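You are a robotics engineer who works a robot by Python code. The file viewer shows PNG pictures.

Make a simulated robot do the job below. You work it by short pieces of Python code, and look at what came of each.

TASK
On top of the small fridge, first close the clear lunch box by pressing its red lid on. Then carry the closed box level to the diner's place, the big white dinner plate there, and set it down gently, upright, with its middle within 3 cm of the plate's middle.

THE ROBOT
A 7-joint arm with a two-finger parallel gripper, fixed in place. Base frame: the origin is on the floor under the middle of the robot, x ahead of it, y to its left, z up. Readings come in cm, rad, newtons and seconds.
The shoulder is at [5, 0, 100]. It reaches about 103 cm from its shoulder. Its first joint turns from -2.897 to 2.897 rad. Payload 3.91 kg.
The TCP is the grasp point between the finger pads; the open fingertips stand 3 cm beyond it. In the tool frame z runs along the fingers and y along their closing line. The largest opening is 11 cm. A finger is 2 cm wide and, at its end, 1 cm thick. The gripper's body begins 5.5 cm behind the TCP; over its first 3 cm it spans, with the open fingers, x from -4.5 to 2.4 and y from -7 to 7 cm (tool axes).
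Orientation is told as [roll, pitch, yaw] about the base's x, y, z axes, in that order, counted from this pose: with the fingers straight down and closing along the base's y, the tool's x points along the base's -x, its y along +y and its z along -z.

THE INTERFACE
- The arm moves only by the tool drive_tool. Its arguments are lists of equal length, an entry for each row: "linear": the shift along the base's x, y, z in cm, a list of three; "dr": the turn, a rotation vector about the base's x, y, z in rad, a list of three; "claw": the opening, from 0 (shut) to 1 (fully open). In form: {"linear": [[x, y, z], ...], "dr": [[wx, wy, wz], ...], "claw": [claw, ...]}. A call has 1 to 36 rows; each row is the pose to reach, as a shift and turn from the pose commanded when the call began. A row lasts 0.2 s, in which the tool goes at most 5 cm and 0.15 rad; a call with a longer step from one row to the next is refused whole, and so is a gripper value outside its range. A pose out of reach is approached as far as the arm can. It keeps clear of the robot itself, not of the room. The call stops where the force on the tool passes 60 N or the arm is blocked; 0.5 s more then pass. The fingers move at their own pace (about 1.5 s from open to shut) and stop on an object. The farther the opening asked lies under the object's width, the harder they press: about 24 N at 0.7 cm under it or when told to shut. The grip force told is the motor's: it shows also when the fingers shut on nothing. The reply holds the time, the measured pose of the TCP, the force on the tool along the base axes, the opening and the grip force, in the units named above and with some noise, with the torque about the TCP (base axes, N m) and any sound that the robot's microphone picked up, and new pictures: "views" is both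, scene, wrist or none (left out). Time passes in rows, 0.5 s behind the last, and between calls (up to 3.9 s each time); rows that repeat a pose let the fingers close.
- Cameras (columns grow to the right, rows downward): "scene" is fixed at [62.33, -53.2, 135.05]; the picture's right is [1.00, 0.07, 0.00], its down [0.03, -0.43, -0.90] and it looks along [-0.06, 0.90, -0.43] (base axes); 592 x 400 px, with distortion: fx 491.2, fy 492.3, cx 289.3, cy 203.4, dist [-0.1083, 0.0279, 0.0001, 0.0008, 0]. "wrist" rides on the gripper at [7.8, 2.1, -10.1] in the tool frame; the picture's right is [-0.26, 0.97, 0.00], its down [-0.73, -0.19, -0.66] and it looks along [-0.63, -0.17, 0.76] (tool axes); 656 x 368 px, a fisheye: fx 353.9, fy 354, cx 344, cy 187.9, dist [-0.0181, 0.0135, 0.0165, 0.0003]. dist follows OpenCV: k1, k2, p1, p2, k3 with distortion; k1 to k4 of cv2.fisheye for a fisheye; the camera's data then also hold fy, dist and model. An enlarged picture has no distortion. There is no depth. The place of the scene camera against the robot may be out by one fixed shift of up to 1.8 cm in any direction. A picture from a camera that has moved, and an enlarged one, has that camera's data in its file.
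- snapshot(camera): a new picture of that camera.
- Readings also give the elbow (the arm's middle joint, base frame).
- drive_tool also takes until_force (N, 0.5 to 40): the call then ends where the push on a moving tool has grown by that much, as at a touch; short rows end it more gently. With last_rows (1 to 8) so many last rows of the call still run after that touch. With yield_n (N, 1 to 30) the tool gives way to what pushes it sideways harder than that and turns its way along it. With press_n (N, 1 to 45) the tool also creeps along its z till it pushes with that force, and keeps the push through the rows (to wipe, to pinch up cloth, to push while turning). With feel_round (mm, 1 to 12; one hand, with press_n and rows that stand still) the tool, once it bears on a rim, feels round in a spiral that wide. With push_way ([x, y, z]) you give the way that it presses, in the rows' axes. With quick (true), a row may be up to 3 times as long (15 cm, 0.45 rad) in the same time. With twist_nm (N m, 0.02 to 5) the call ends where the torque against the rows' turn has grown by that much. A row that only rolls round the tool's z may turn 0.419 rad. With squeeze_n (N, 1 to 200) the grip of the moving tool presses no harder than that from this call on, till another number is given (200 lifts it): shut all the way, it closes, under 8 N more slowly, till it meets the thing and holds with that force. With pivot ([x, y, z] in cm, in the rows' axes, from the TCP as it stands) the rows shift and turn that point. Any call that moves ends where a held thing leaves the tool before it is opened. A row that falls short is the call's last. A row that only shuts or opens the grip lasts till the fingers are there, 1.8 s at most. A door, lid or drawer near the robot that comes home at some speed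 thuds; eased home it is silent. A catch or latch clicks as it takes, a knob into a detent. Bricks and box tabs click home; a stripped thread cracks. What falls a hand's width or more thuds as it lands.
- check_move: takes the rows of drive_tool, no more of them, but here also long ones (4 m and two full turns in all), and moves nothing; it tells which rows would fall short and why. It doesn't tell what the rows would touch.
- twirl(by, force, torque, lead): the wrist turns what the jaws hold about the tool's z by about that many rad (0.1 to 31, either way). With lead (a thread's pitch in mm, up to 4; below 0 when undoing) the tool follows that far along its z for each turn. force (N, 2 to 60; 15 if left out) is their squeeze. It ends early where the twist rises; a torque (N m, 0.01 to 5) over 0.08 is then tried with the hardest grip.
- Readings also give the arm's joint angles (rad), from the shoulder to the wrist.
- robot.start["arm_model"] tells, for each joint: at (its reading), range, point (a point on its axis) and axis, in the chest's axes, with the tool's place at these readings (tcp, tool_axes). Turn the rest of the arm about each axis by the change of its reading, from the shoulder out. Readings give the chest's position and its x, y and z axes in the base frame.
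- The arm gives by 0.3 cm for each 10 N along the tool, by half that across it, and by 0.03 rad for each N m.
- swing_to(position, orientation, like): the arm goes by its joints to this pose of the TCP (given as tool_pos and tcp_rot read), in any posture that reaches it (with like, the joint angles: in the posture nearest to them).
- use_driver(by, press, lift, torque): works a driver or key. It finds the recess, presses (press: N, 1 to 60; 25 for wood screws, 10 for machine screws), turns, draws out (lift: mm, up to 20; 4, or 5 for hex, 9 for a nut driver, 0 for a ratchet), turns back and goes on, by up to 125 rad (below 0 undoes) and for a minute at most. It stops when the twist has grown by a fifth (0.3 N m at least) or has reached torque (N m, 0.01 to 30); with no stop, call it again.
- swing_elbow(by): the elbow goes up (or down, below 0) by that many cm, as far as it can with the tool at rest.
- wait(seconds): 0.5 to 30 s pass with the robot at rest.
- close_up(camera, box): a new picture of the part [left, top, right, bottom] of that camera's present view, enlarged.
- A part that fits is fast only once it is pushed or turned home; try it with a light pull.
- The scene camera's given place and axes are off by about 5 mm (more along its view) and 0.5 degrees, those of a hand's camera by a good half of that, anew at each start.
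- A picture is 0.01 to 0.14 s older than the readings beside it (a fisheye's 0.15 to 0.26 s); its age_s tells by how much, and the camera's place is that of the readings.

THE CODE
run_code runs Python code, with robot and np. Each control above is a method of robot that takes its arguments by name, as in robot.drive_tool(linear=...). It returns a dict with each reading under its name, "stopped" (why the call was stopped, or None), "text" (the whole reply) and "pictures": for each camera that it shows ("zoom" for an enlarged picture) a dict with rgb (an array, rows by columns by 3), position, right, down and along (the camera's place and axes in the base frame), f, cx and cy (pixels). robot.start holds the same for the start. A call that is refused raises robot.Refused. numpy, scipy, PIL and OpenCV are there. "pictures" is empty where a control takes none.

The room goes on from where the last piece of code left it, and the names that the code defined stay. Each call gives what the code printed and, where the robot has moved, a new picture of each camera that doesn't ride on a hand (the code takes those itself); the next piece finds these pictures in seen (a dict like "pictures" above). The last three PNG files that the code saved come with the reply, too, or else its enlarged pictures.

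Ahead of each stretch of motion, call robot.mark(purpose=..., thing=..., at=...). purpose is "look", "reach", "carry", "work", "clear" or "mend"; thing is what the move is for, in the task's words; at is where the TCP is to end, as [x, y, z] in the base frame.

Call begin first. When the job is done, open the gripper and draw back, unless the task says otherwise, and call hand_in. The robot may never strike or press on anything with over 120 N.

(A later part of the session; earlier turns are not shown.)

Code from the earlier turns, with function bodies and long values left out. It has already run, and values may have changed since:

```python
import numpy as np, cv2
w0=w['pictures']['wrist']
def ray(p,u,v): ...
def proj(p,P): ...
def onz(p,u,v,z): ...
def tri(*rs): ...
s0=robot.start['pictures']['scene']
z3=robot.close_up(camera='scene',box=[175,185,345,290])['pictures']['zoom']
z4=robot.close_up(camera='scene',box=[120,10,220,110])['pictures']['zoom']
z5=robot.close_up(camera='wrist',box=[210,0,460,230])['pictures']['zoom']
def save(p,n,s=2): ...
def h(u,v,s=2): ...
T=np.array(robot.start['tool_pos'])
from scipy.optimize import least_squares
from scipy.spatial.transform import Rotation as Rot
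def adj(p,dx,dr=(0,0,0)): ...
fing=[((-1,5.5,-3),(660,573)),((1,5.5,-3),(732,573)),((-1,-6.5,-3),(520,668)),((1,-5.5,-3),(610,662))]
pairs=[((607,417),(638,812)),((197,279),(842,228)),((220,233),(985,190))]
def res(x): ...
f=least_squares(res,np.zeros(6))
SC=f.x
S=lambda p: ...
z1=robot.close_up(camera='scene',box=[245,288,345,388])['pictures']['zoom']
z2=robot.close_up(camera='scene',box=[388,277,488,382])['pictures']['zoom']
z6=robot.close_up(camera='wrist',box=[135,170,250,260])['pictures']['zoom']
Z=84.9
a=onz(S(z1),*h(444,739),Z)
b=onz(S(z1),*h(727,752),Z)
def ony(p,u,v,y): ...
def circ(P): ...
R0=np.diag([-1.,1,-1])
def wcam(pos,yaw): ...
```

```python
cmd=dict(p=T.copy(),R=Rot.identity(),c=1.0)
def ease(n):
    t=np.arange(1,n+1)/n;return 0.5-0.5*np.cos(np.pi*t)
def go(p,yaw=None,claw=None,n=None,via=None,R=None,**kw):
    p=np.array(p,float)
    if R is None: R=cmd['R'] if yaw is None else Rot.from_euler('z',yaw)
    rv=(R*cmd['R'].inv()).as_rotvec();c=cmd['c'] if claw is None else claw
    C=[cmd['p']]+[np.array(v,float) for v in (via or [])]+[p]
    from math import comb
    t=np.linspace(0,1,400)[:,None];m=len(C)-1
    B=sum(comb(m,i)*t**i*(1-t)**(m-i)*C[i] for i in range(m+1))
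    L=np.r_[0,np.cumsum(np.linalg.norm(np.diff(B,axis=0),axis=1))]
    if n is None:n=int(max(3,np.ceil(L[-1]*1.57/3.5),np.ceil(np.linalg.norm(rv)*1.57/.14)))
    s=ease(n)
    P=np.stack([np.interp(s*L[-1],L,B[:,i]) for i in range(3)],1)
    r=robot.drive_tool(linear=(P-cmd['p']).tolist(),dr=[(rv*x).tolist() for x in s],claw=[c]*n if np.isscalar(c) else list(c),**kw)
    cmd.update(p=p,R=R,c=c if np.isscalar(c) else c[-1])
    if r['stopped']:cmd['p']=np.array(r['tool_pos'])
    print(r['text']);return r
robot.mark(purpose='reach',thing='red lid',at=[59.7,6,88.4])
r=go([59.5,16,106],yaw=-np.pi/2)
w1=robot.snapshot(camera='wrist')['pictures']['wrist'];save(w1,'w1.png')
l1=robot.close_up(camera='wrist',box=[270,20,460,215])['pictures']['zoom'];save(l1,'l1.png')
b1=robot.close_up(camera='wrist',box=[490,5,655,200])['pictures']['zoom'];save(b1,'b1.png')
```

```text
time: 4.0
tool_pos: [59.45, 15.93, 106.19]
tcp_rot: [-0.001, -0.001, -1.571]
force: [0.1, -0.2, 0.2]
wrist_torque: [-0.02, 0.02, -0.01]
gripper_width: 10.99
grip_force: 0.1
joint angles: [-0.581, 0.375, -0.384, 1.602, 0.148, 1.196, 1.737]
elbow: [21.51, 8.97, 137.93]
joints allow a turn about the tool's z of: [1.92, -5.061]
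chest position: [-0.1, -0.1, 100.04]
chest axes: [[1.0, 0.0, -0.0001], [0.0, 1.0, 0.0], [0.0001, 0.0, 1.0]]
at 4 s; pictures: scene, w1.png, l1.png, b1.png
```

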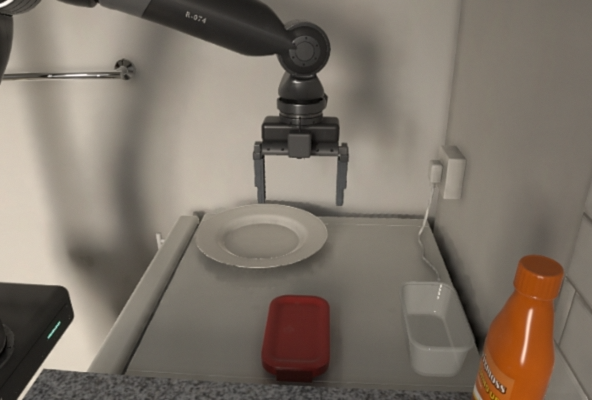

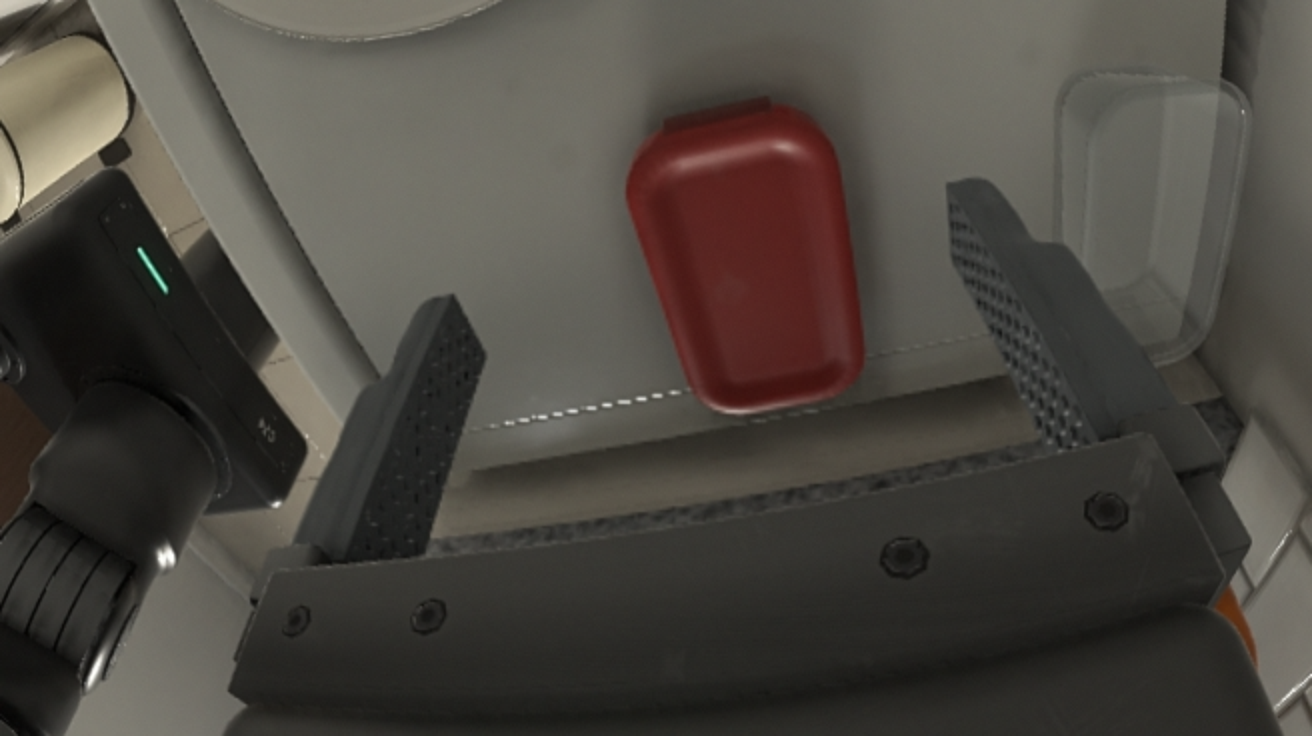

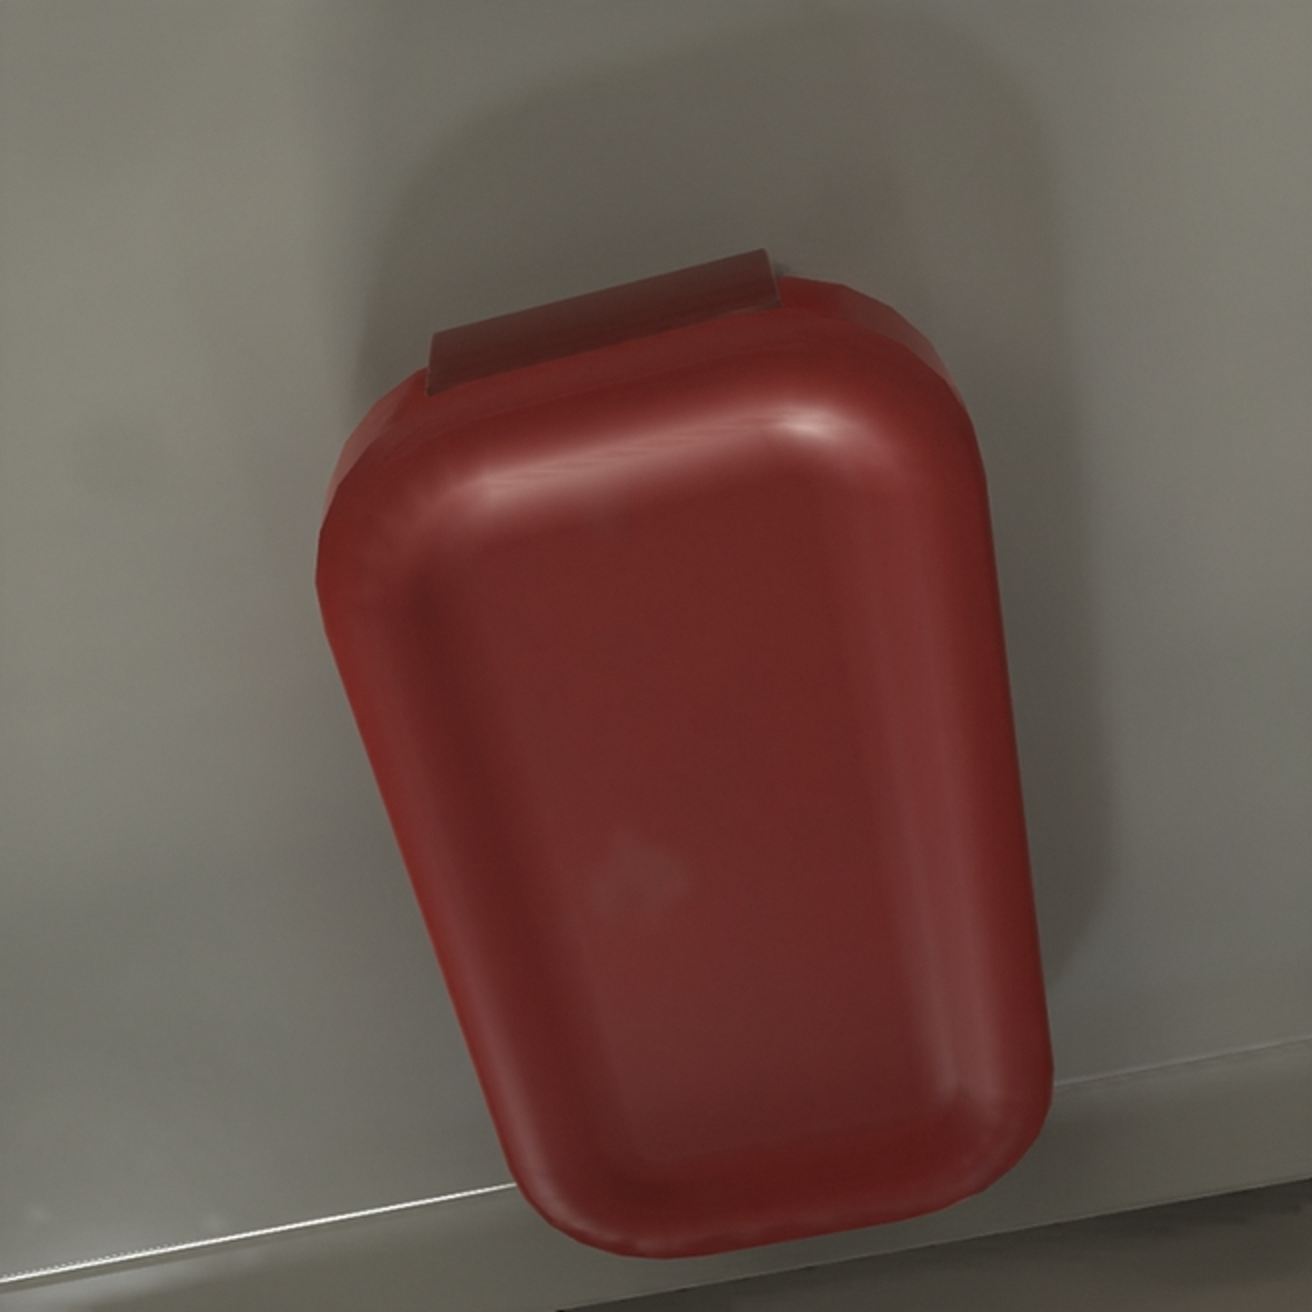

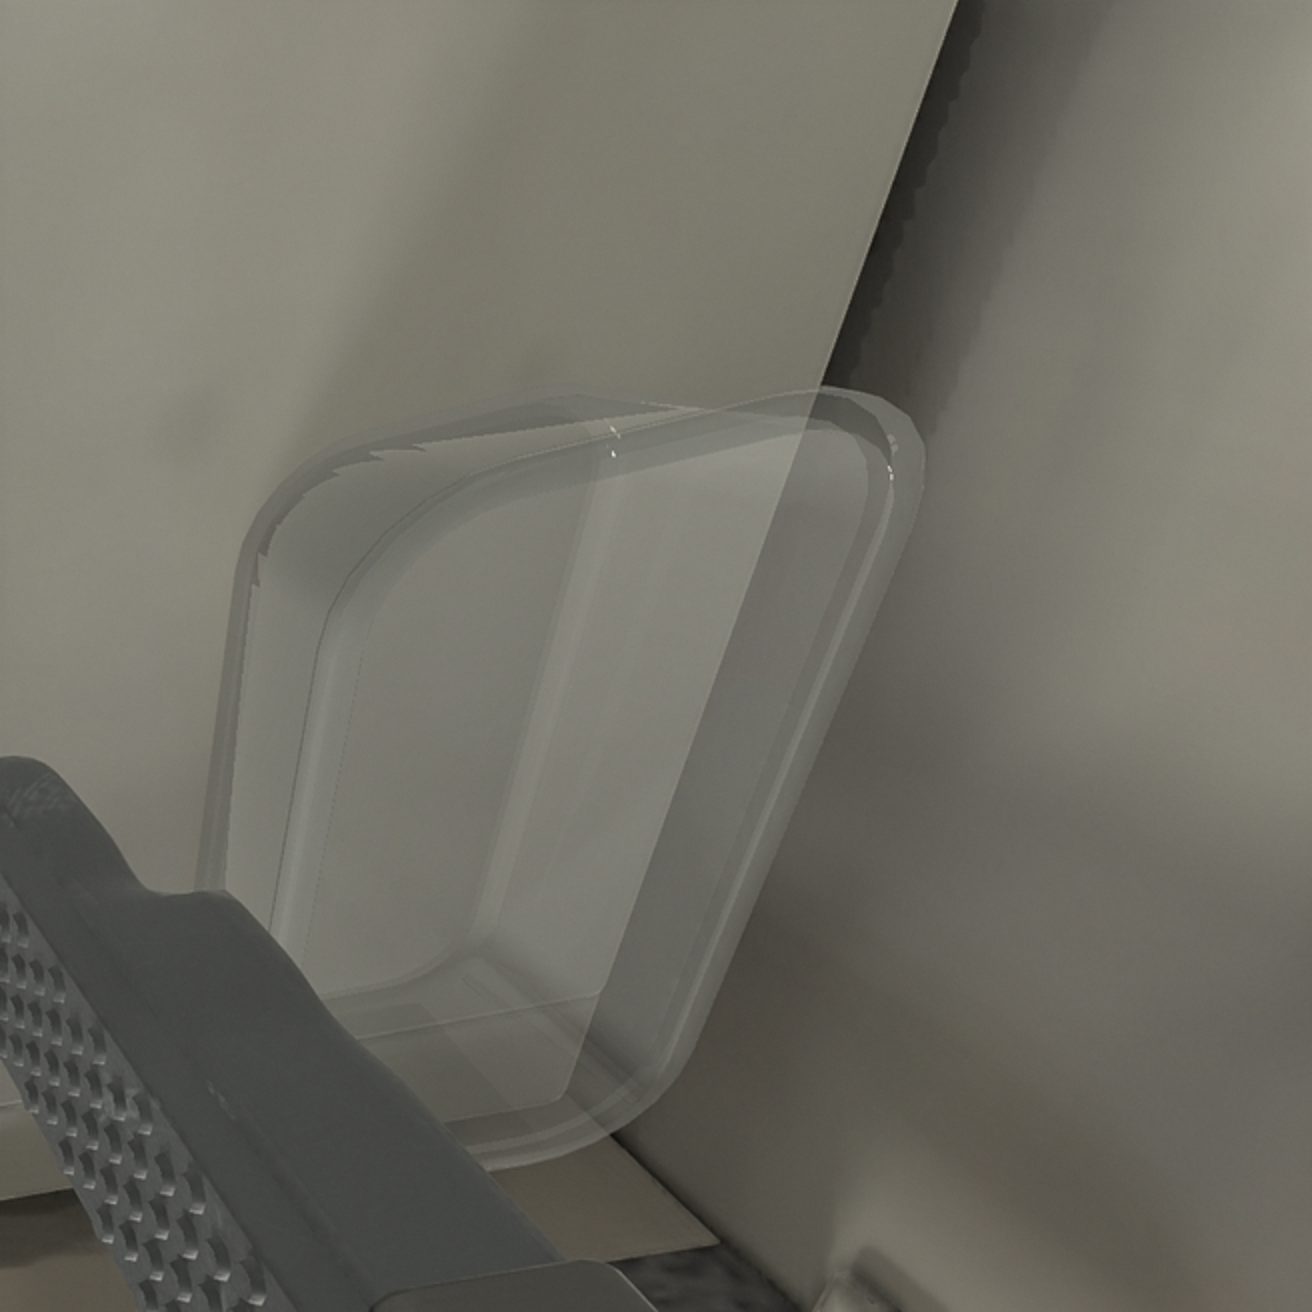

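```python
T1=np.array(r['tool_pos']);r1=r
g1=robot.close_up(camera='scene',box=[248,140,352,212])['pictures']['zoom'];save(g1,'g1.png')
fL=robot.close_up(camera='wrist',box=[170,120,280,230])['pictures']['zoom'];save(fL,'fL.png')
fR=robot.close_up(camera='wrist',box=[440,70,550,180])['pictures']['zoom'];save(fR,'fR.png')
for p in (w1,l1,b1,fL,fR):print({a:b for a,b in p.items() if a!='rgb'})
H2=lambda x:(x+.5)*2-.5
for d in [(-5.5,1,-3),(-5.5,-1,-3),(5.5,1,-3),(5.5,-1,-3)]:
    print(d,H2(proj(S(g1),T1+d)),H2(proj(fL if d[0]<0 else fR,T1+d)))
```

```text
{'position': array([ 61.55,  23.84, 116.17]), 'right': array([ 0.967, -0.257, -0.002]), 'down': array([-0.193, -0.73 ,  0.655]), 'along': array([-0.17 , -0.633, -0.755]), 'f': 353.9, 'cx': 344.0, 'cy': 187.9, 'fy': 354.0, 'dist': array([-0.018,  0.013,  0.017,  0.   ]), 'model': 'fisheye', 'age_s': 0.241}
{'position': array([ 61.55,  23.84, 116.17]), 'right': array([ 0.967, -0.257, -0.002]), 'down': array([-0.193, -0.73 ,  0.655]), 'along': array([-0.17 , -0.633, -0.755]), 'f': 1063.2, 'cx': 253.3, 'cy': 571.3, 'age_s': 0.241}
{'position': array([ 61.55,  23.84, 116.17]), 'right': array([ 0.967, -0.257, -0.002]), 'down': array([-0.193, -0.73 ,  0.655]), 'along': array([-0.17 , -0.633, -0.755]), 'f': 711.4, 'cx': -312.6, 'cy': 595.8, 'age_s': 0.241}
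{'position': array([ 61.55,  23.84, 116.17]), 'right': array([ 0.967, -0.257, -0.002]), 'down': array([-0.193, -0.73 ,  0.655]), 'along': array([-0.17 , -0.633, -0.755]), 'f': 1810.5, 'cx': 987.5, 'cy': 401.8, 'age_s': 0.241}
{'position': array([ 61.55,  23.84, 116.17]), 'right': array([ 0.967, -0.257, -0.002]), 'down': array([-0.193, -0.73 ,  0.655]), 'along': array([-0.17 , -0.633, -0.755]), 'f': 1585.7, 'cx': -441.5, 'cy': 659.7, 'age_s': 0.241}
(-5.5, 1, -3) [[219.607 671.393]] [[676.641 337.437]]
(-5.5, -1, -3) [[203.591 731.728]] [[886.093 688.809]]
(5.5, 1, -3) [[993.757 698.471]] [[302.645 360.452]]
(5.5, -1, -3) [[996.23 759.99]] [[311.326 753.678]]
at 4 s; pictures: g1.png, fL.png, fR.png
```

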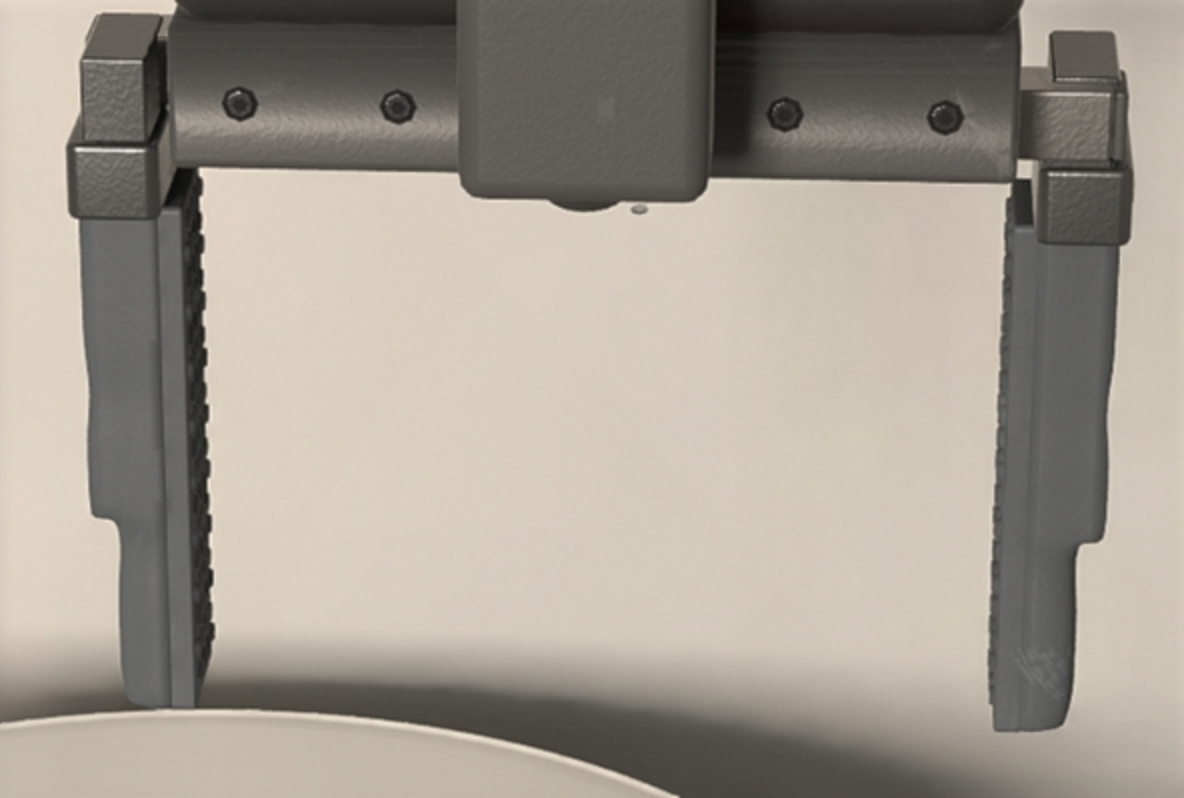

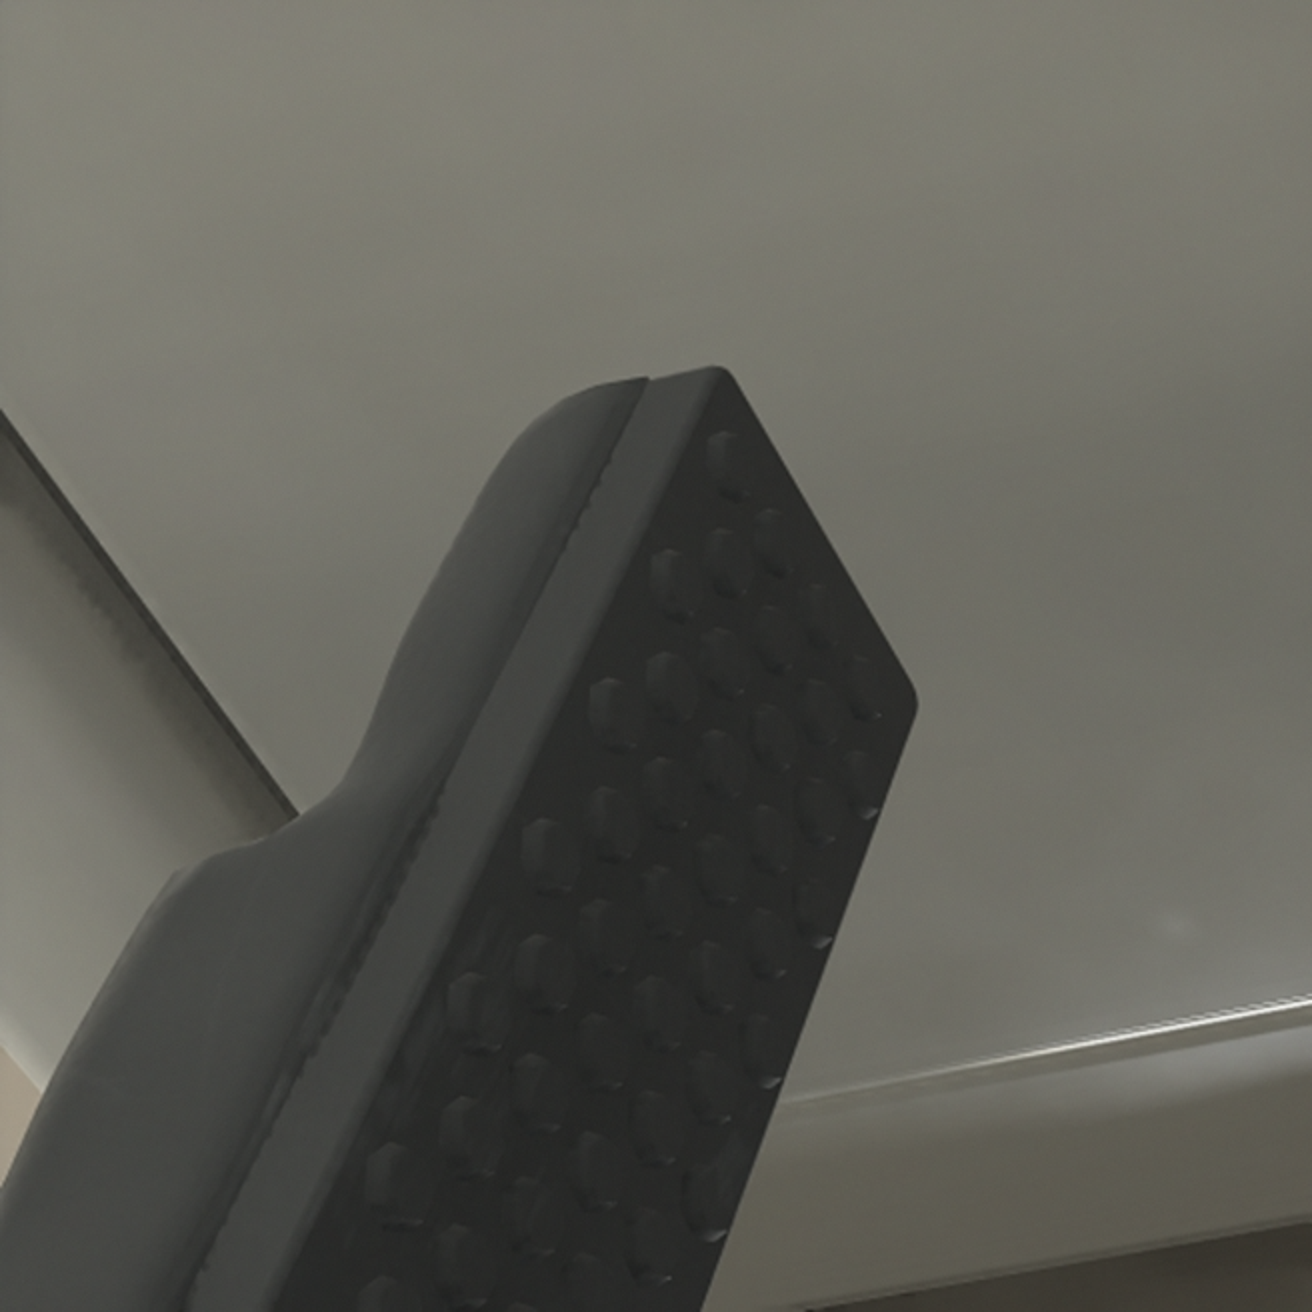

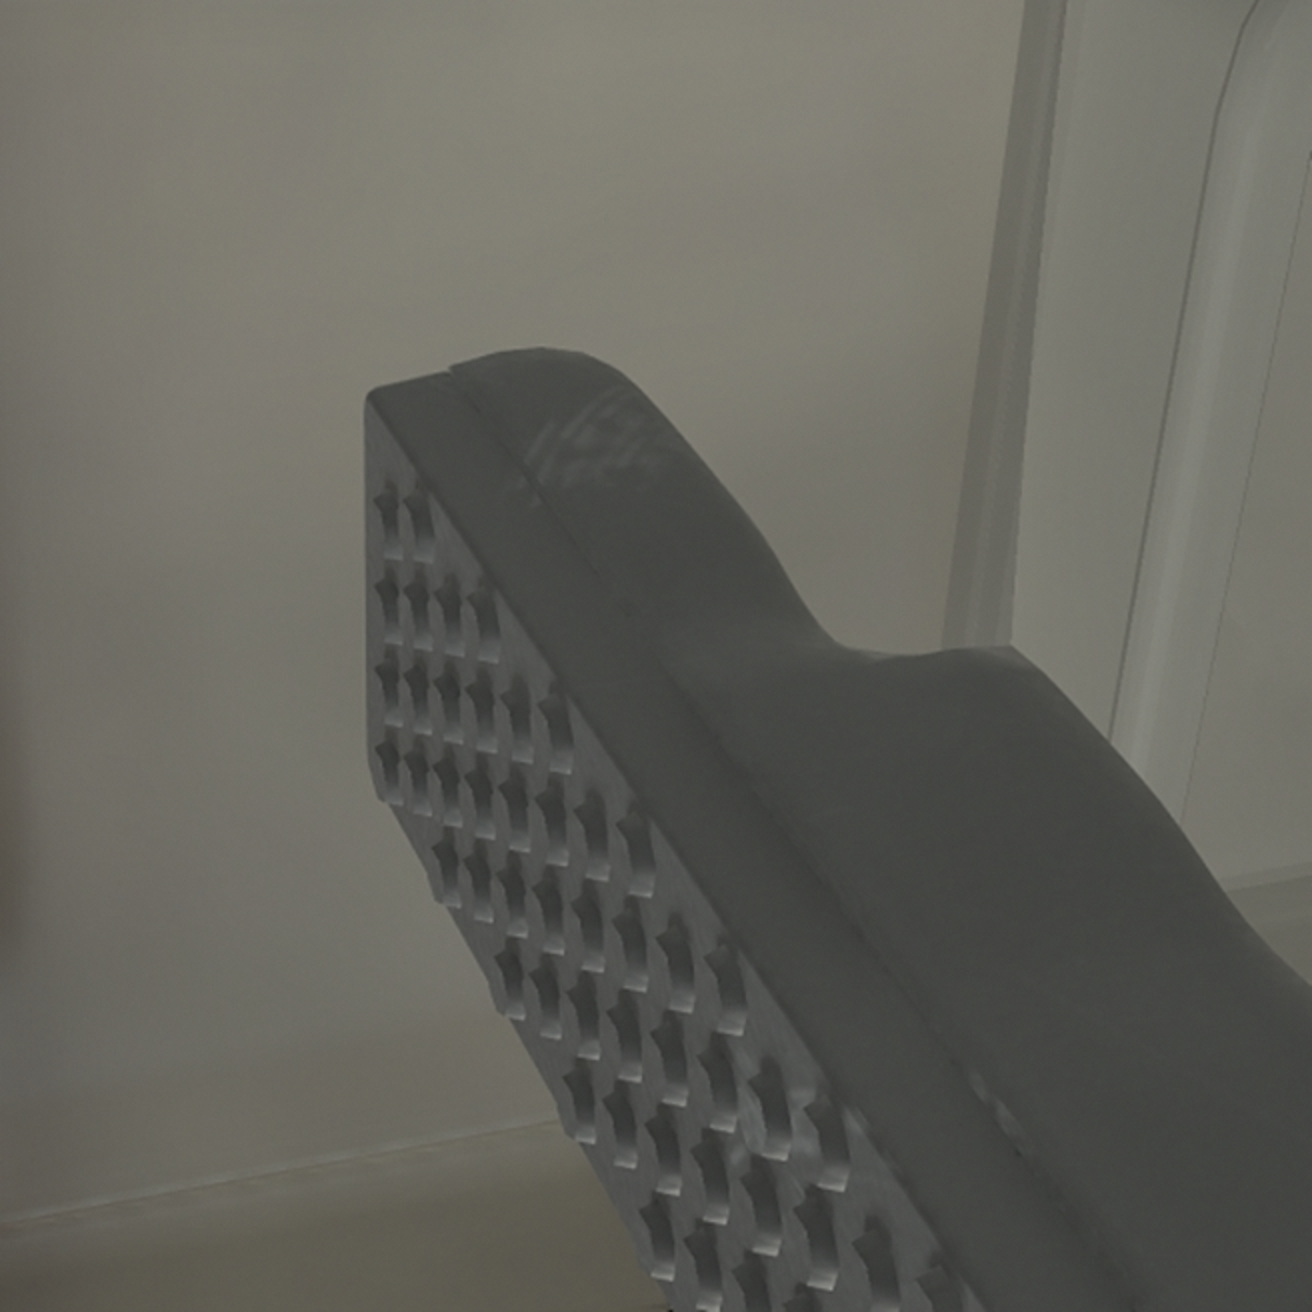

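```python
def rr(a,b,rc,z,pose,n=14):
    pts=[]
    for k,(sx,sy) in enumerate([(1,1),(-1,1),(-1,-1),(1,-1)]):
        t=np.linspace(0,np.pi/2,n)+k*np.pi/2
        pts.append(np.c_[sx*(a-rc)+rc*np.cos(t),sy*(b-rc)+rc*np.sin(t),np.full(n,z)])
    P=np.vstack(pts);P=np.vstack([P,P[:1]]);return tf(P,pose)
def tf(P,pose):
    rv=[0,0,pose[3]] if len(pose)==4 else [pose[4],pose[5],pose[3]]
    return Rot.from_rotvec(rv).apply(P)+np.array(pose[:3])
def sd(p,C,pts):
    # signed distance (cm, + outside) of pixel rays to closed 3D curve
    out=[]
    for q in pts:
        o,d=ray(p,*h(*q));e1=np.cross(d,[0,0,1.]);e1/=np.linalg.norm(e1);e2=np.cross(d,e1)
        Q=np.c_[(C-o)@e1,(C-o)@e2];A=Q[:-1];D=Q[1:]-A
        t=np.clip(-(A*D).sum(1)/((D*D).sum(1)+1e-12),0,1);N=A+t[:,None]*D;dist=np.hypot(*N.T);i=dist.argmin()
        ar=(A[:,0]*Q[1:,1]-A[:,1]*Q[1:,0]).sum()
        out.append(-dist[i]*np.sign(ar)*np.sign(A[i,0]*D[i,1]-A[i,1]*D[i,0]))
    return np.array(out)
par=dict(sx=(np.zeros(3),1.0),sr=(np.zeros(3),.007),wx=(np.zeros(3),.25),wr=(np.zeros(3),.004),
 n0=(np.zeros(6),np.r_[[.05]*3,[.001]*3]),n1=(np.zeros(6),np.r_[[.05]*3,[.001]*3]),
 fg=([5.53,.95,3.0],np.array([.04,.05,.05])),Z=([84.9],2),pl=([51,35,85.8,87.5,13.5],2),
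 lp=([59.7,6,0],np.array([2,2,.1])),ld=([4.9,8.5,2.7,.85,2.2,2.5,8.7,2.15],1),
 bp=([79.9,6.5,0],np.array([2,2,.1])),bd=([4.4,8,2.2,5.8,.25],np.array([1,1,1,1,.08])),bb=([3.7,7.3,1.9],1),seam=([44.6,-2.5,0],np.array([2,2,.05])),be=([87.2],2))
def pack():return np.concatenate([np.array(v[0],float) for v in par.values()]),np.concatenate([np.ones(len(v[0]))*v[1] for v in par.values()])
def unpack(x):
    o={};i=0
    for k,v in par.items():o[k]=x[i:i+len(v[0])];i+=len(v[0])
    return o
def Wc(p,X,n=None):
    M=np.stack([p['right'],p['down'],p['along']],1);nn=np.zeros(6) if n is None else X[n]
    return adj(p,M@X['wx']+nn[:3],M@X['wr']+nn[3:])
Sc=lambda p,X:adj(p,X['sx'],X['sr'])
def toolR(r):return Rot.from_euler('xyz',r['tcp_rot']).as_matrix()@R0
def camT(p,r):return p['position']-toolR(r)@np.array([7.8,2.1,-10.1])
print(camT(w0,robot.start),T,camT(w1,r1),T1)
def obs(X):
    o={};Z=X['Z'][0];fa,fb,fc=X['fg']
    pe=lambda p,P,q,s:((H2(proj(p,P))-np.array(q))/s).ravel()
    Tw=camT(w1,r1)
    o['fL']=pe(Wc(fL,X),Tw+np.array([[-fa,fb,-fc],[-fa,-fb,-fc]]),[(724,362),(921,699)],8)
    o['fR']=pe(Wc(fR,X),Tw+np.array([[fa,fb,-fc],[fa,-fb,-fc]]),[(364,390),(367,765)],8)
    o['g1']=pe(Sc(g1,X),T1+X['n1'][:3]+np.array([[-fa,-fb,-fc],[fa,-fb,-fc]]),[(194,706),(995,732)],3)
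    o['g0']=pe(Sc(z4,X),T+X['n0'][:3]+np.array([[-fb,fa,-fc],[fb,fa,-fc]]),[(660,573),(731,573)],3)
    pl=X['pl'];t=np.linspace(0,2*np.pi,120);C=np.c_[pl[0]+pl[4]*np.cos(t),pl[1]+pl[4]*np.sin(t),np.full(120,pl[3])]
    o['pc']=np.r_[pe(Sc(z3,X),pl[:3],(607,417),3),pe(Wc(z5,X,'n0'),pl[:3],(636,812),4)]
    o['pr']=np.r_[sd(Wc(z5,X,'n0'),C,[(620,397),(196,770),(660,1160),(1082,790),(995,1018),(885,466)]),sd(Sc(z3,X),C,[(640,165),(146,400),(570,607),(1060,375),(985,252),(300,230)]),sd(Wc(w1,X,'n1'),C,[(350,41),(280,29),(450,22)])]/.08
    lp=[*X['lp'][:2],Z,X['lp'][2]];a,b,rc,zb,zt,ta,tb,tz=X['ld']
    o['tabS']=pe(Sc(z1,X),tf([[-ta,-tb,0],[ta,-tb,0],[-ta,-tb,tz],[ta,-tb,tz]],lp),[(444,739),(727,752),(443,648),(728,659)],2)
    o['tabW']=pe(Wc(l1,X,'n1'),tf([[-ta,tb,0],[ta,tb,0],[-ta,tb,tz],[ta,tb,tz]],lp),[(434,333),(765,248),(427,391),(780,301)],2.5)
    o['tab0']=pe(Wc(z6,X,'n0'),tf([[ta,tb,0],[ta,tb,tz]],lp),[(1170,607),(1143,684)],4)
    Cb=rr(a,b,rc,zb,lp);Ct=rr(a,b,rc,zt,lp)
    o['lb']=np.r_[sd(Sc(z1,X),Cb,[(331,615),(346,642),(373,666),(408,684),(765,703),(803,688),(835,664),(856,634)]),sd(Wc(l1,X,'n1'),Cb,[(383,398),(345,445),(843,285),(893,305),(932,343)]),sd(Wc(z6,X,'n0'),Cb,[(290,503),(585,440)])]/.05
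    o['lt']=np.r_[sd(Sc(z1,X),Ct,[(392,135),(328,515),(865,150),(868,535),(775,634),(812,620),(842,598)]),sd(Wc(l1,X,'n1'),Ct,[(316,580),(327,635),(510,1168),(972,420),(986,475),(1053,1070)])]/.05
    bp=[*X['bp'][:2],Z,X['bp'][2]];ba,bb,brc,bh,br=X['bd'];C=rr(ba,bb,brc,bh,bp)
    o['bS']=(sd(Sc(z2,X),C,[(287,90),(380,28),(580,35),(722,115),(860,460),(510,553),(640,560),(770,564),(300,55),(335,36),(650,52),(866,490),(848,530)])-br)/.06
    o['bW']=(sd(Wc(b1,X,'n1'),C,[(272,925),(318,660),(345,582),(410,510),(475,472),(760,396),(830,386),(880,397),(912,420),(926,460),(918,520),(695,1050),(660,1100),(610,1136),(550,1160),(495,1170)])-br)/.06
    C=rr(*X['bb'],.1,bp)
    o['bb']=np.r_[sd(Sc(z2,X),C,[(490,741),(690,750),(440,727),(405,695),(735,737)]),sd(Wc(b1,X,'n1'),C,[(196,880),(234,590),(262,510),(320,455),(420,420),(520,390)])]/.12
    sm=X['seam'];sy=lambda p,q:(lambda P:P[1]-sm[2]*(P[0]-60))(onz(p,*h(*q),Z))
    o['seam']=np.array([sy(Sc(z3,X),(197,279))-sm[0],sy(Sc(z3,X),(1150,305))-sm[0],sy(Wc(z5,X,'n0'),(880,450))-sm[0],sy(Wc(z5,X,'n0'),(1043,1295))-sm[0],
       sy(Sc(z1,X),(380,726))-sm[1],sy(Sc(z1,X),(820,749))-sm[1],sy(Wc(l1,X,'n1'),(10,1278))-sm[1],sy(Wc(l1,X,'n1'),(500,1187))-sm[1]])/.12
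    sx=lambda p,q:(lambda P:P[0]+sm[2]*(P[1]-10))(onz(p,*h(*q),Z))
    o['be']=(np.array([sx(Sc(z2,X),(668,0)),sx(Sc(z2,X),(912,605)),sx(Wc(b1,X,'n1'),(957,0)),sx(Wc(b1,X,'n1'),(600,995))])-X['be'][0])/.12
    return o
extra=[]
def allobs(X):
    o=obs(X)
    for e in extra:o.update(e(X))
    return o
def solve(verbose=True):
    global X
    x0,sg=pack()
    f=least_squares(lambda u:np.concatenate(list(allobs(unpack(x0+u*sg)).values())+[u]),np.zeros(len(x0)),loss='soft_l1',f_scale=1.5,max_nfev=25,diff_step=None)
    X=unpack(x0+f.x*sg);E=unpack(np.sqrt(np.diag(np.linalg.inv(f.jac.T@f.jac)))*sg)
    for k in X:print(k,np.round(X[k],4).tolist(),'+-',E[k])
    if verbose:
        for k,v in allobs(X).items():print(k,v.round(1))
solve()
```

```text
[ 32.94   42.14  118.736] [ 32.95  41.95 118.61] [ 59.438  16.03  106.08 ] [ 59.45  15.93 106.19]
sx [0.5293, -0.0881, 0.5289] +- [0.221 0.27  0.252]
sr [0.008, 0.006, 0.0062] +- [0.002 0.002 0.002]
wx [-0.2241, -0.0821, -0.122] +- [0.041 0.056 0.078]
wr [0.0077, -0.0018, -0.0049] +- [0.002 0.002 0.002]
n0 [0.0136, 0.0012, -0.0174, 0.0, 0.0005, -0.0006] +- [0.049 0.048 0.047 0.001 0.001 0.001]
n1 [-0.0142, 0.0007, 0.0165, -0.0001, 0.0004, 0.0006] +- [0.049 0.048 0.047 0.001 0.001 0.001]
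fg [5.5874, 0.9666, 3.0023] +- [0.027 0.019 0.049]
Z [84.7785] +- [0.132]
pl [50.559, 34.85, 85.4094, 87.3813, 13.4985] +- [0.078 0.074 0.154 0.125 0.047]
lp [59.6752, 5.1153, -0.0037] +- [0.066 0.084 0.003]
ld [4.867, 8.2612, 2.7805, 0.9504, 2.4479, 2.4741, 8.3503, 2.1427] +- [0.03  0.101 0.166 0.066 0.072 0.017 0.052 0.046]
bp [79.6211, 5.4898, -0.004] +- [0.122 0.104 0.005]
bd [4.2579, 7.8036, 2.3698, 5.9667, 0.2969] +- [0.083 0.103 0.144 0.079 0.066]
bb [3.3883, 6.9472, 2.1103] +- [0.099 0.1   0.309]
seam [44.2686, -2.9859, -0.0019] +- [0.117 0.122 0.004]
be [86.8356] +- [0.186]
fL [ 0.5 -0.2  0.3 -0.2]
fR [-0.2  0.  -0.1  0.2]
g1 [-0.4  0.5  0.1 -1.2]
g0 [-0.3 -0.1 -0.7  0.1]
pc [ 0.4 -0.   2.   0. ]
pr [ 0.3  0.2  0.6 -0.5  0.6  0.6  0.2 -0.2  0.3 -0.5  0.3 -0.  -0.  -2.6
  0.3]
tabS [ 0.3 -0.2 -0.3  0.8 -0.2 -1.   0.1  0.8]
tabW [-0.7  0.7  0.1  0.1  0.1 -0.3 -0.4 -0.2]
tab0 [-0.4 -0.3 -0.6  0.3]
lb [ 0.4  0.4  0.2  0.2  0.2 -0.  -0.5 -0.6 -0.2 -0.3 -0.2  0.3 -0.3 -0.3
  0. ]
lt [ 1.  -0.9 -0.8  0.1 -0.2  0.2  0.4 -0.1  0.4  0.2  0.2  0.4 -0.1]
bS [-0.8 -0.   0.1  0.2  0.1  0.1  0.  -0.1  0.3 -0.1  0.   0.2 -0.4]
bW [ 0.1 -0.1  0.7  0.6 -0.   0.1 -0.3 -0.5 -0.2 -0.1  0.3 -0.3  0.2  0.2
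  0.2  0.1]
bb [-0.6 -0.5  0.1 -0.3  0.9  0.1 -0.  -0.2 -0.3 -0.1  0.7]
seam [-0.6  0.5 -0.1  0.2 -0.2 -0.3  0.5 -0. ]
be [ 0.4  0.6  0.  -1.2]
at 4 s; pictures: none, as the robot has not moved
```

```python
robot.mark(purpose='reach',thing='red lid',at=[59.68,5.12,88.3])
r2=go([59.68,5.12,88.3],yaw=-np.pi/2-.004,via=[[59.68,5.12,100],[59.68,5.12,96]],n=12)
w2=robot.snapshot(camera='wrist')['pictures']['wrist'];save(w2,'w2.png')
g2=robot.close_up(camera='scene',box=[235,280,360,390])['pictures']['zoom'];save(g2,'g2.png')
```

```text
time: 6.8
tool_pos: [59.57, 5.09, 88.49]
tcp_rot: [-0.001, -0.001, -1.569]
force: [-0.6, 0.3, -0.5]
wrist_torque: [0.01, 0.0, 0.0]
gripper_width: 10.99
grip_force: 0.1
joint angles: [-0.398, 0.541, -0.387, 1.854, 0.274, 0.803, 1.438]
elbow: [28.39, 8.22, 133.93]
joints allow a turn about the tool's z of: [2.269, -5.585]
chest position: [-0.1, -0.1, 100.04]
chest axes: [[1.0, 0.0, -0.0001], [0.0, 1.0, 0.0], [0.0001, 0.0, 1.0]]
at 7 s; pictures: scene, w2.png, g2.png
```

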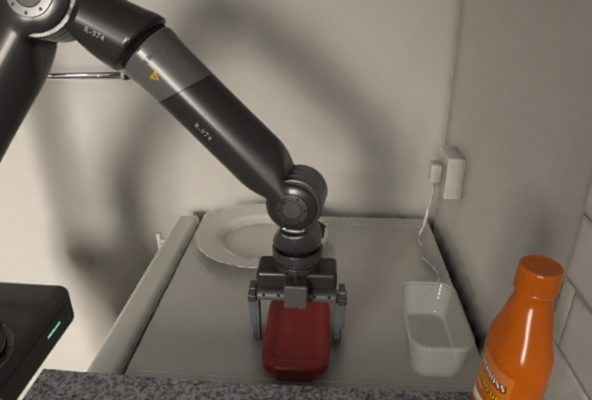

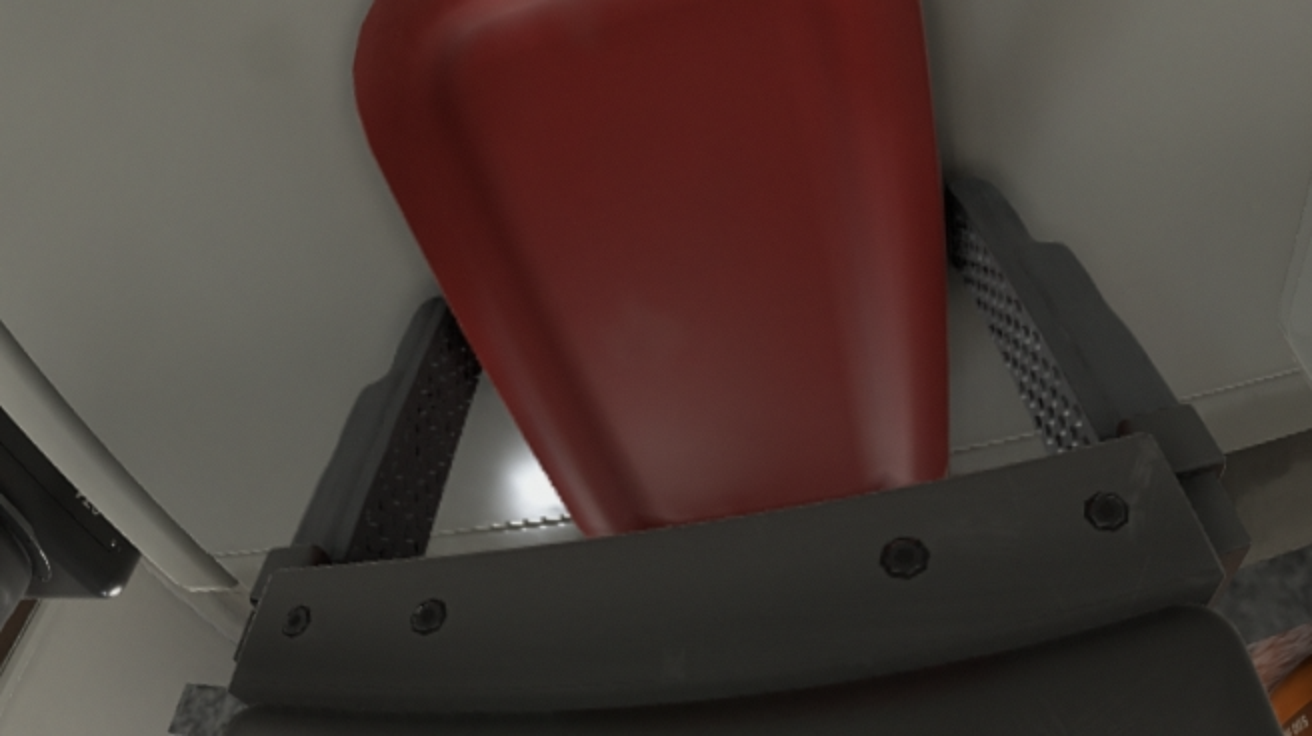

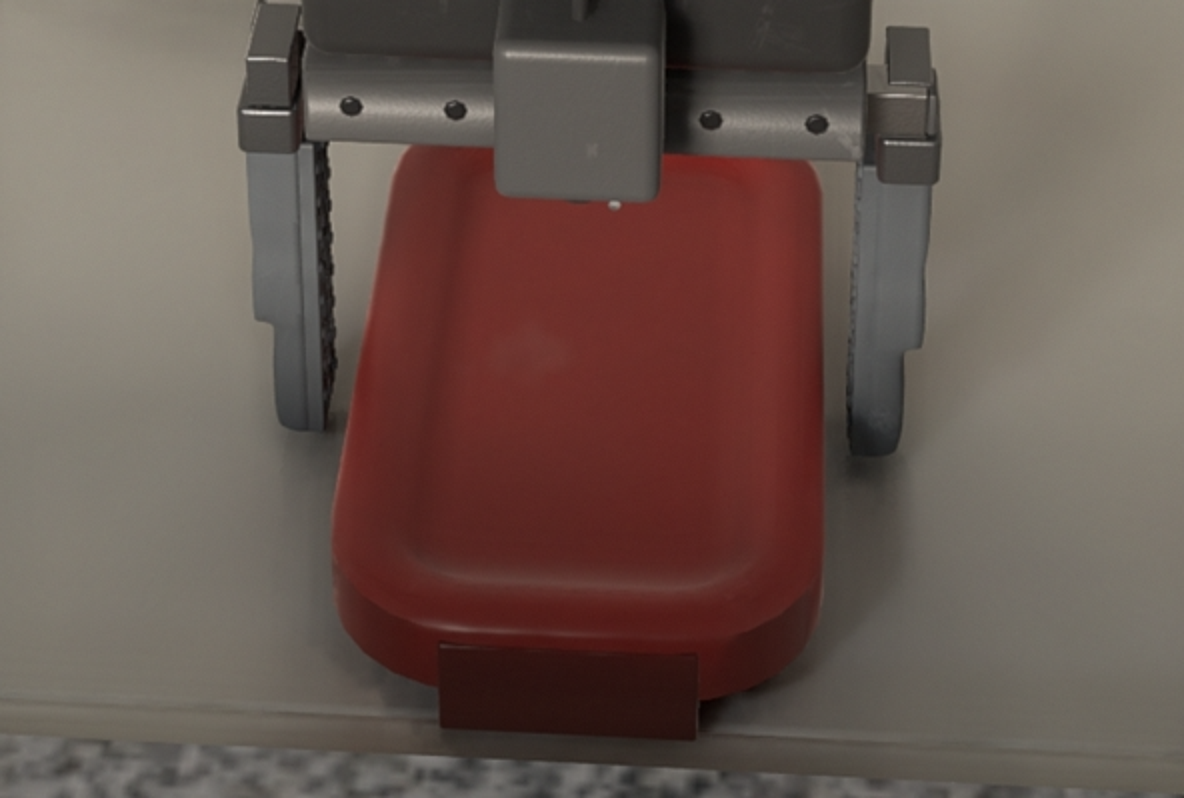

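```python
print(camT(w2,r2))
T2=np.array(r2['tool_pos'])
par['n2']=(np.zeros(6),np.r_[[.05]*3,[.001]*3])
pe=lambda p,P,q,s:((H2(proj(p,P))-np.array(q))/s).ravel()
def ex2(X):
    fa,fb,fc=X['fg'];Z=X['Z'][0];lp=[*X['lp'][:2],Z,X['lp'][2]];a,b,rc,zb,zt,ta,tb,tz=X['ld'];sm=X['seam']
    sy=lambda p,q:(lambda P:P[1]-sm[2]*(P[0]-60))(onz(p,*h(*q),Z))
    return dict(g2=pe(Sc(g2,X),T2+X['n2'][:3]+np.array([[-fa,-fb,-fc],[fa,-fb,-fc]]),[(324,431),(851,455)],3),
      w2=sd(Wc(w2,X,'n2'),rr(a,b,rc,zt,lp),[(353,70),(358,110),(372,150),(470,345),(580,528),(921,5),(943,200),(948,440),(362,25)])/.06,
      s2=np.array([sy(Wc(w2,X,'n2'),q)-sm[1] for q in [(235,552),(520,523),(1000,441),(1280,375)]])/.15)
print(ex2(X))
extra.append(ex2);solve(False)
robot.mark(purpose='reach',thing='red lid',at=[59.68,5.12,88.3])
r3=robot.drive_tool(linear=[[0,0,0]],dr=[[0,0,0]],claw=[0]);cmd['c']=0.;print(r3['text'])
w3=robot.snapshot(camera='wrist')['pictures']['wrist'];save(w3,'w3.png')
g3=robot.close_up(camera='scene',box=[235,280,360,390])['pictures']['zoom'];save(g3,'g3.png')
```

```text
[59.724  5.186 88.44 ]
Traceback (most recent call last):
  File "code11", line 12, in <module>
    print(ex2(X))
          ~~~^^^
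  File "code11", line 9, in ex2
    return dict(g2=pe(Sc(g2,X),T2+X['n2'][:3]+np.array([[-fa,-fb,-fc],[fa,-fb,-fc]]),[(324,431),(851,455)],3),
                                  ~^^^^^^
KeyError: 'n2'
at 7 s; pictures: none, as the robot has not moved
```

```python
X['n2']=np.zeros(6);print(ex2(X))
extra.append(ex2);solve(False);print(ex2(X))
robot.mark(purpose='reach',thing='red lid',at=[59.68,5.12,88.3])
r3=robot.drive_tool(linear=[[0,0,0]],dr=[[0,0,0]],claw=[0]);cmd['c']=0.;print(r3['text'])
w3=robot.snapshot(camera='wrist')['pictures']['wrist'];save(w3,'w3.png')
g3=robot.close_up(camera='scene',box=[235,280,360,390])['pictures']['zoom'];save(g3,'g3.png')
```

```text
{'g2': array([-0.286,  1.114,  0.13 ,  0.986]), 'w2': array([-0.509, -1.283, -1.176, -0.709, -1.966,  2.191,  2.585,  1.873,
       -0.041]), 's2': array([ 0.829,  0.319,  0.073, -0.331])}
sx [0.6049, -0.1615, 0.5671] +- [0.201 0.164 0.213]
sr [0.0077, 0.0063, 0.0067] +- [0.002 0.002 0.002]
wx [-0.241, -0.0813, -0.1005] +- [0.036 0.051 0.069]
wr [0.0078, -0.0013, -0.0052] +- [0.002 0.002 0.002]
n0 [0.0111, -0.0003, -0.0141, -0.0001, 0.0005, -0.0007] +- [0.048 0.048 0.046 0.001 0.001 0.001]
n1 [0.0128, 0.0059, 0.008, -0.0, 0.0002, 0.0007] +- [0.039 0.043 0.042 0.001 0.001 0.001]
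fg [5.5831, 0.9643, 3.0018] +- [0.022 0.018 0.049]
Z [84.7441] +- [0.086]
pl [50.5699, 34.8467, 85.3813, 87.3562, 13.5034] +- [0.071 0.065 0.126 0.093 0.038]
lp [59.7097, 5.0977, -0.0035] +- [0.046 0.056 0.002]
ld [4.8747, 8.2973, 2.8087, 0.9692, 2.4737, 2.4755, 8.364, 2.1475] +- [0.024 0.095 0.159 0.062 0.063 0.015 0.044 0.045]
bp [79.6725, 5.4846, -0.0034] +- [0.078 0.076 0.005]
bd [4.2638, 7.8098, 2.373, 5.9612, 0.2975] +- [0.081 0.1   0.144 0.065 0.066]
bb [3.3957, 6.959, 2.1066] +- [0.097 0.097 0.309]
seam [44.272, -3.0051, -0.0026] +- [0.103 0.082 0.003]
be [86.8834] +- [0.127]
n2 [-0.0258, -0.0035, 0.0051, -0.0001, 0.0006, -0.0002] +- [0.043 0.044 0.046 0.001 0.001 0.001]
{'g2': array([-0.924,  0.388, -0.872,  0.24 ]), 'w2': array([ 0.355, -0.264, -0.105,  0.348, -0.986,  0.735,  1.146,  0.461,
        0.588]), 's2': array([ 0.422,  0.053, -0.038, -0.331])}
time: 8.2
tool_pos: [59.55, 5.08, 88.45]
tcp_rot: [-0.003, -0.001, -1.577]
force: [-0.6, -0.1, 0.9]
mean force: [-0.31, 0.17, 0.35]
wrist_torque: [-0.04, -0.01, 0.0]
gripper_width: 9.72
grip_force: 23.9
joint angles: [-0.398, 0.541, -0.389, 1.852, 0.274, 0.803, 1.442]
elbow: [28.39, 8.22, 133.93]
joints allow a turn about the tool's z of: [2.269, -5.585]
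chest position: [-0.11, -0.1, 100.04]
chest axes: [[1.0, 0.0, 0.0], [0.0, 1.0, 0.0], [0.0, 0.0, 1.0]]
at 8 s; pictures: scene, w3.png, g3.png
```

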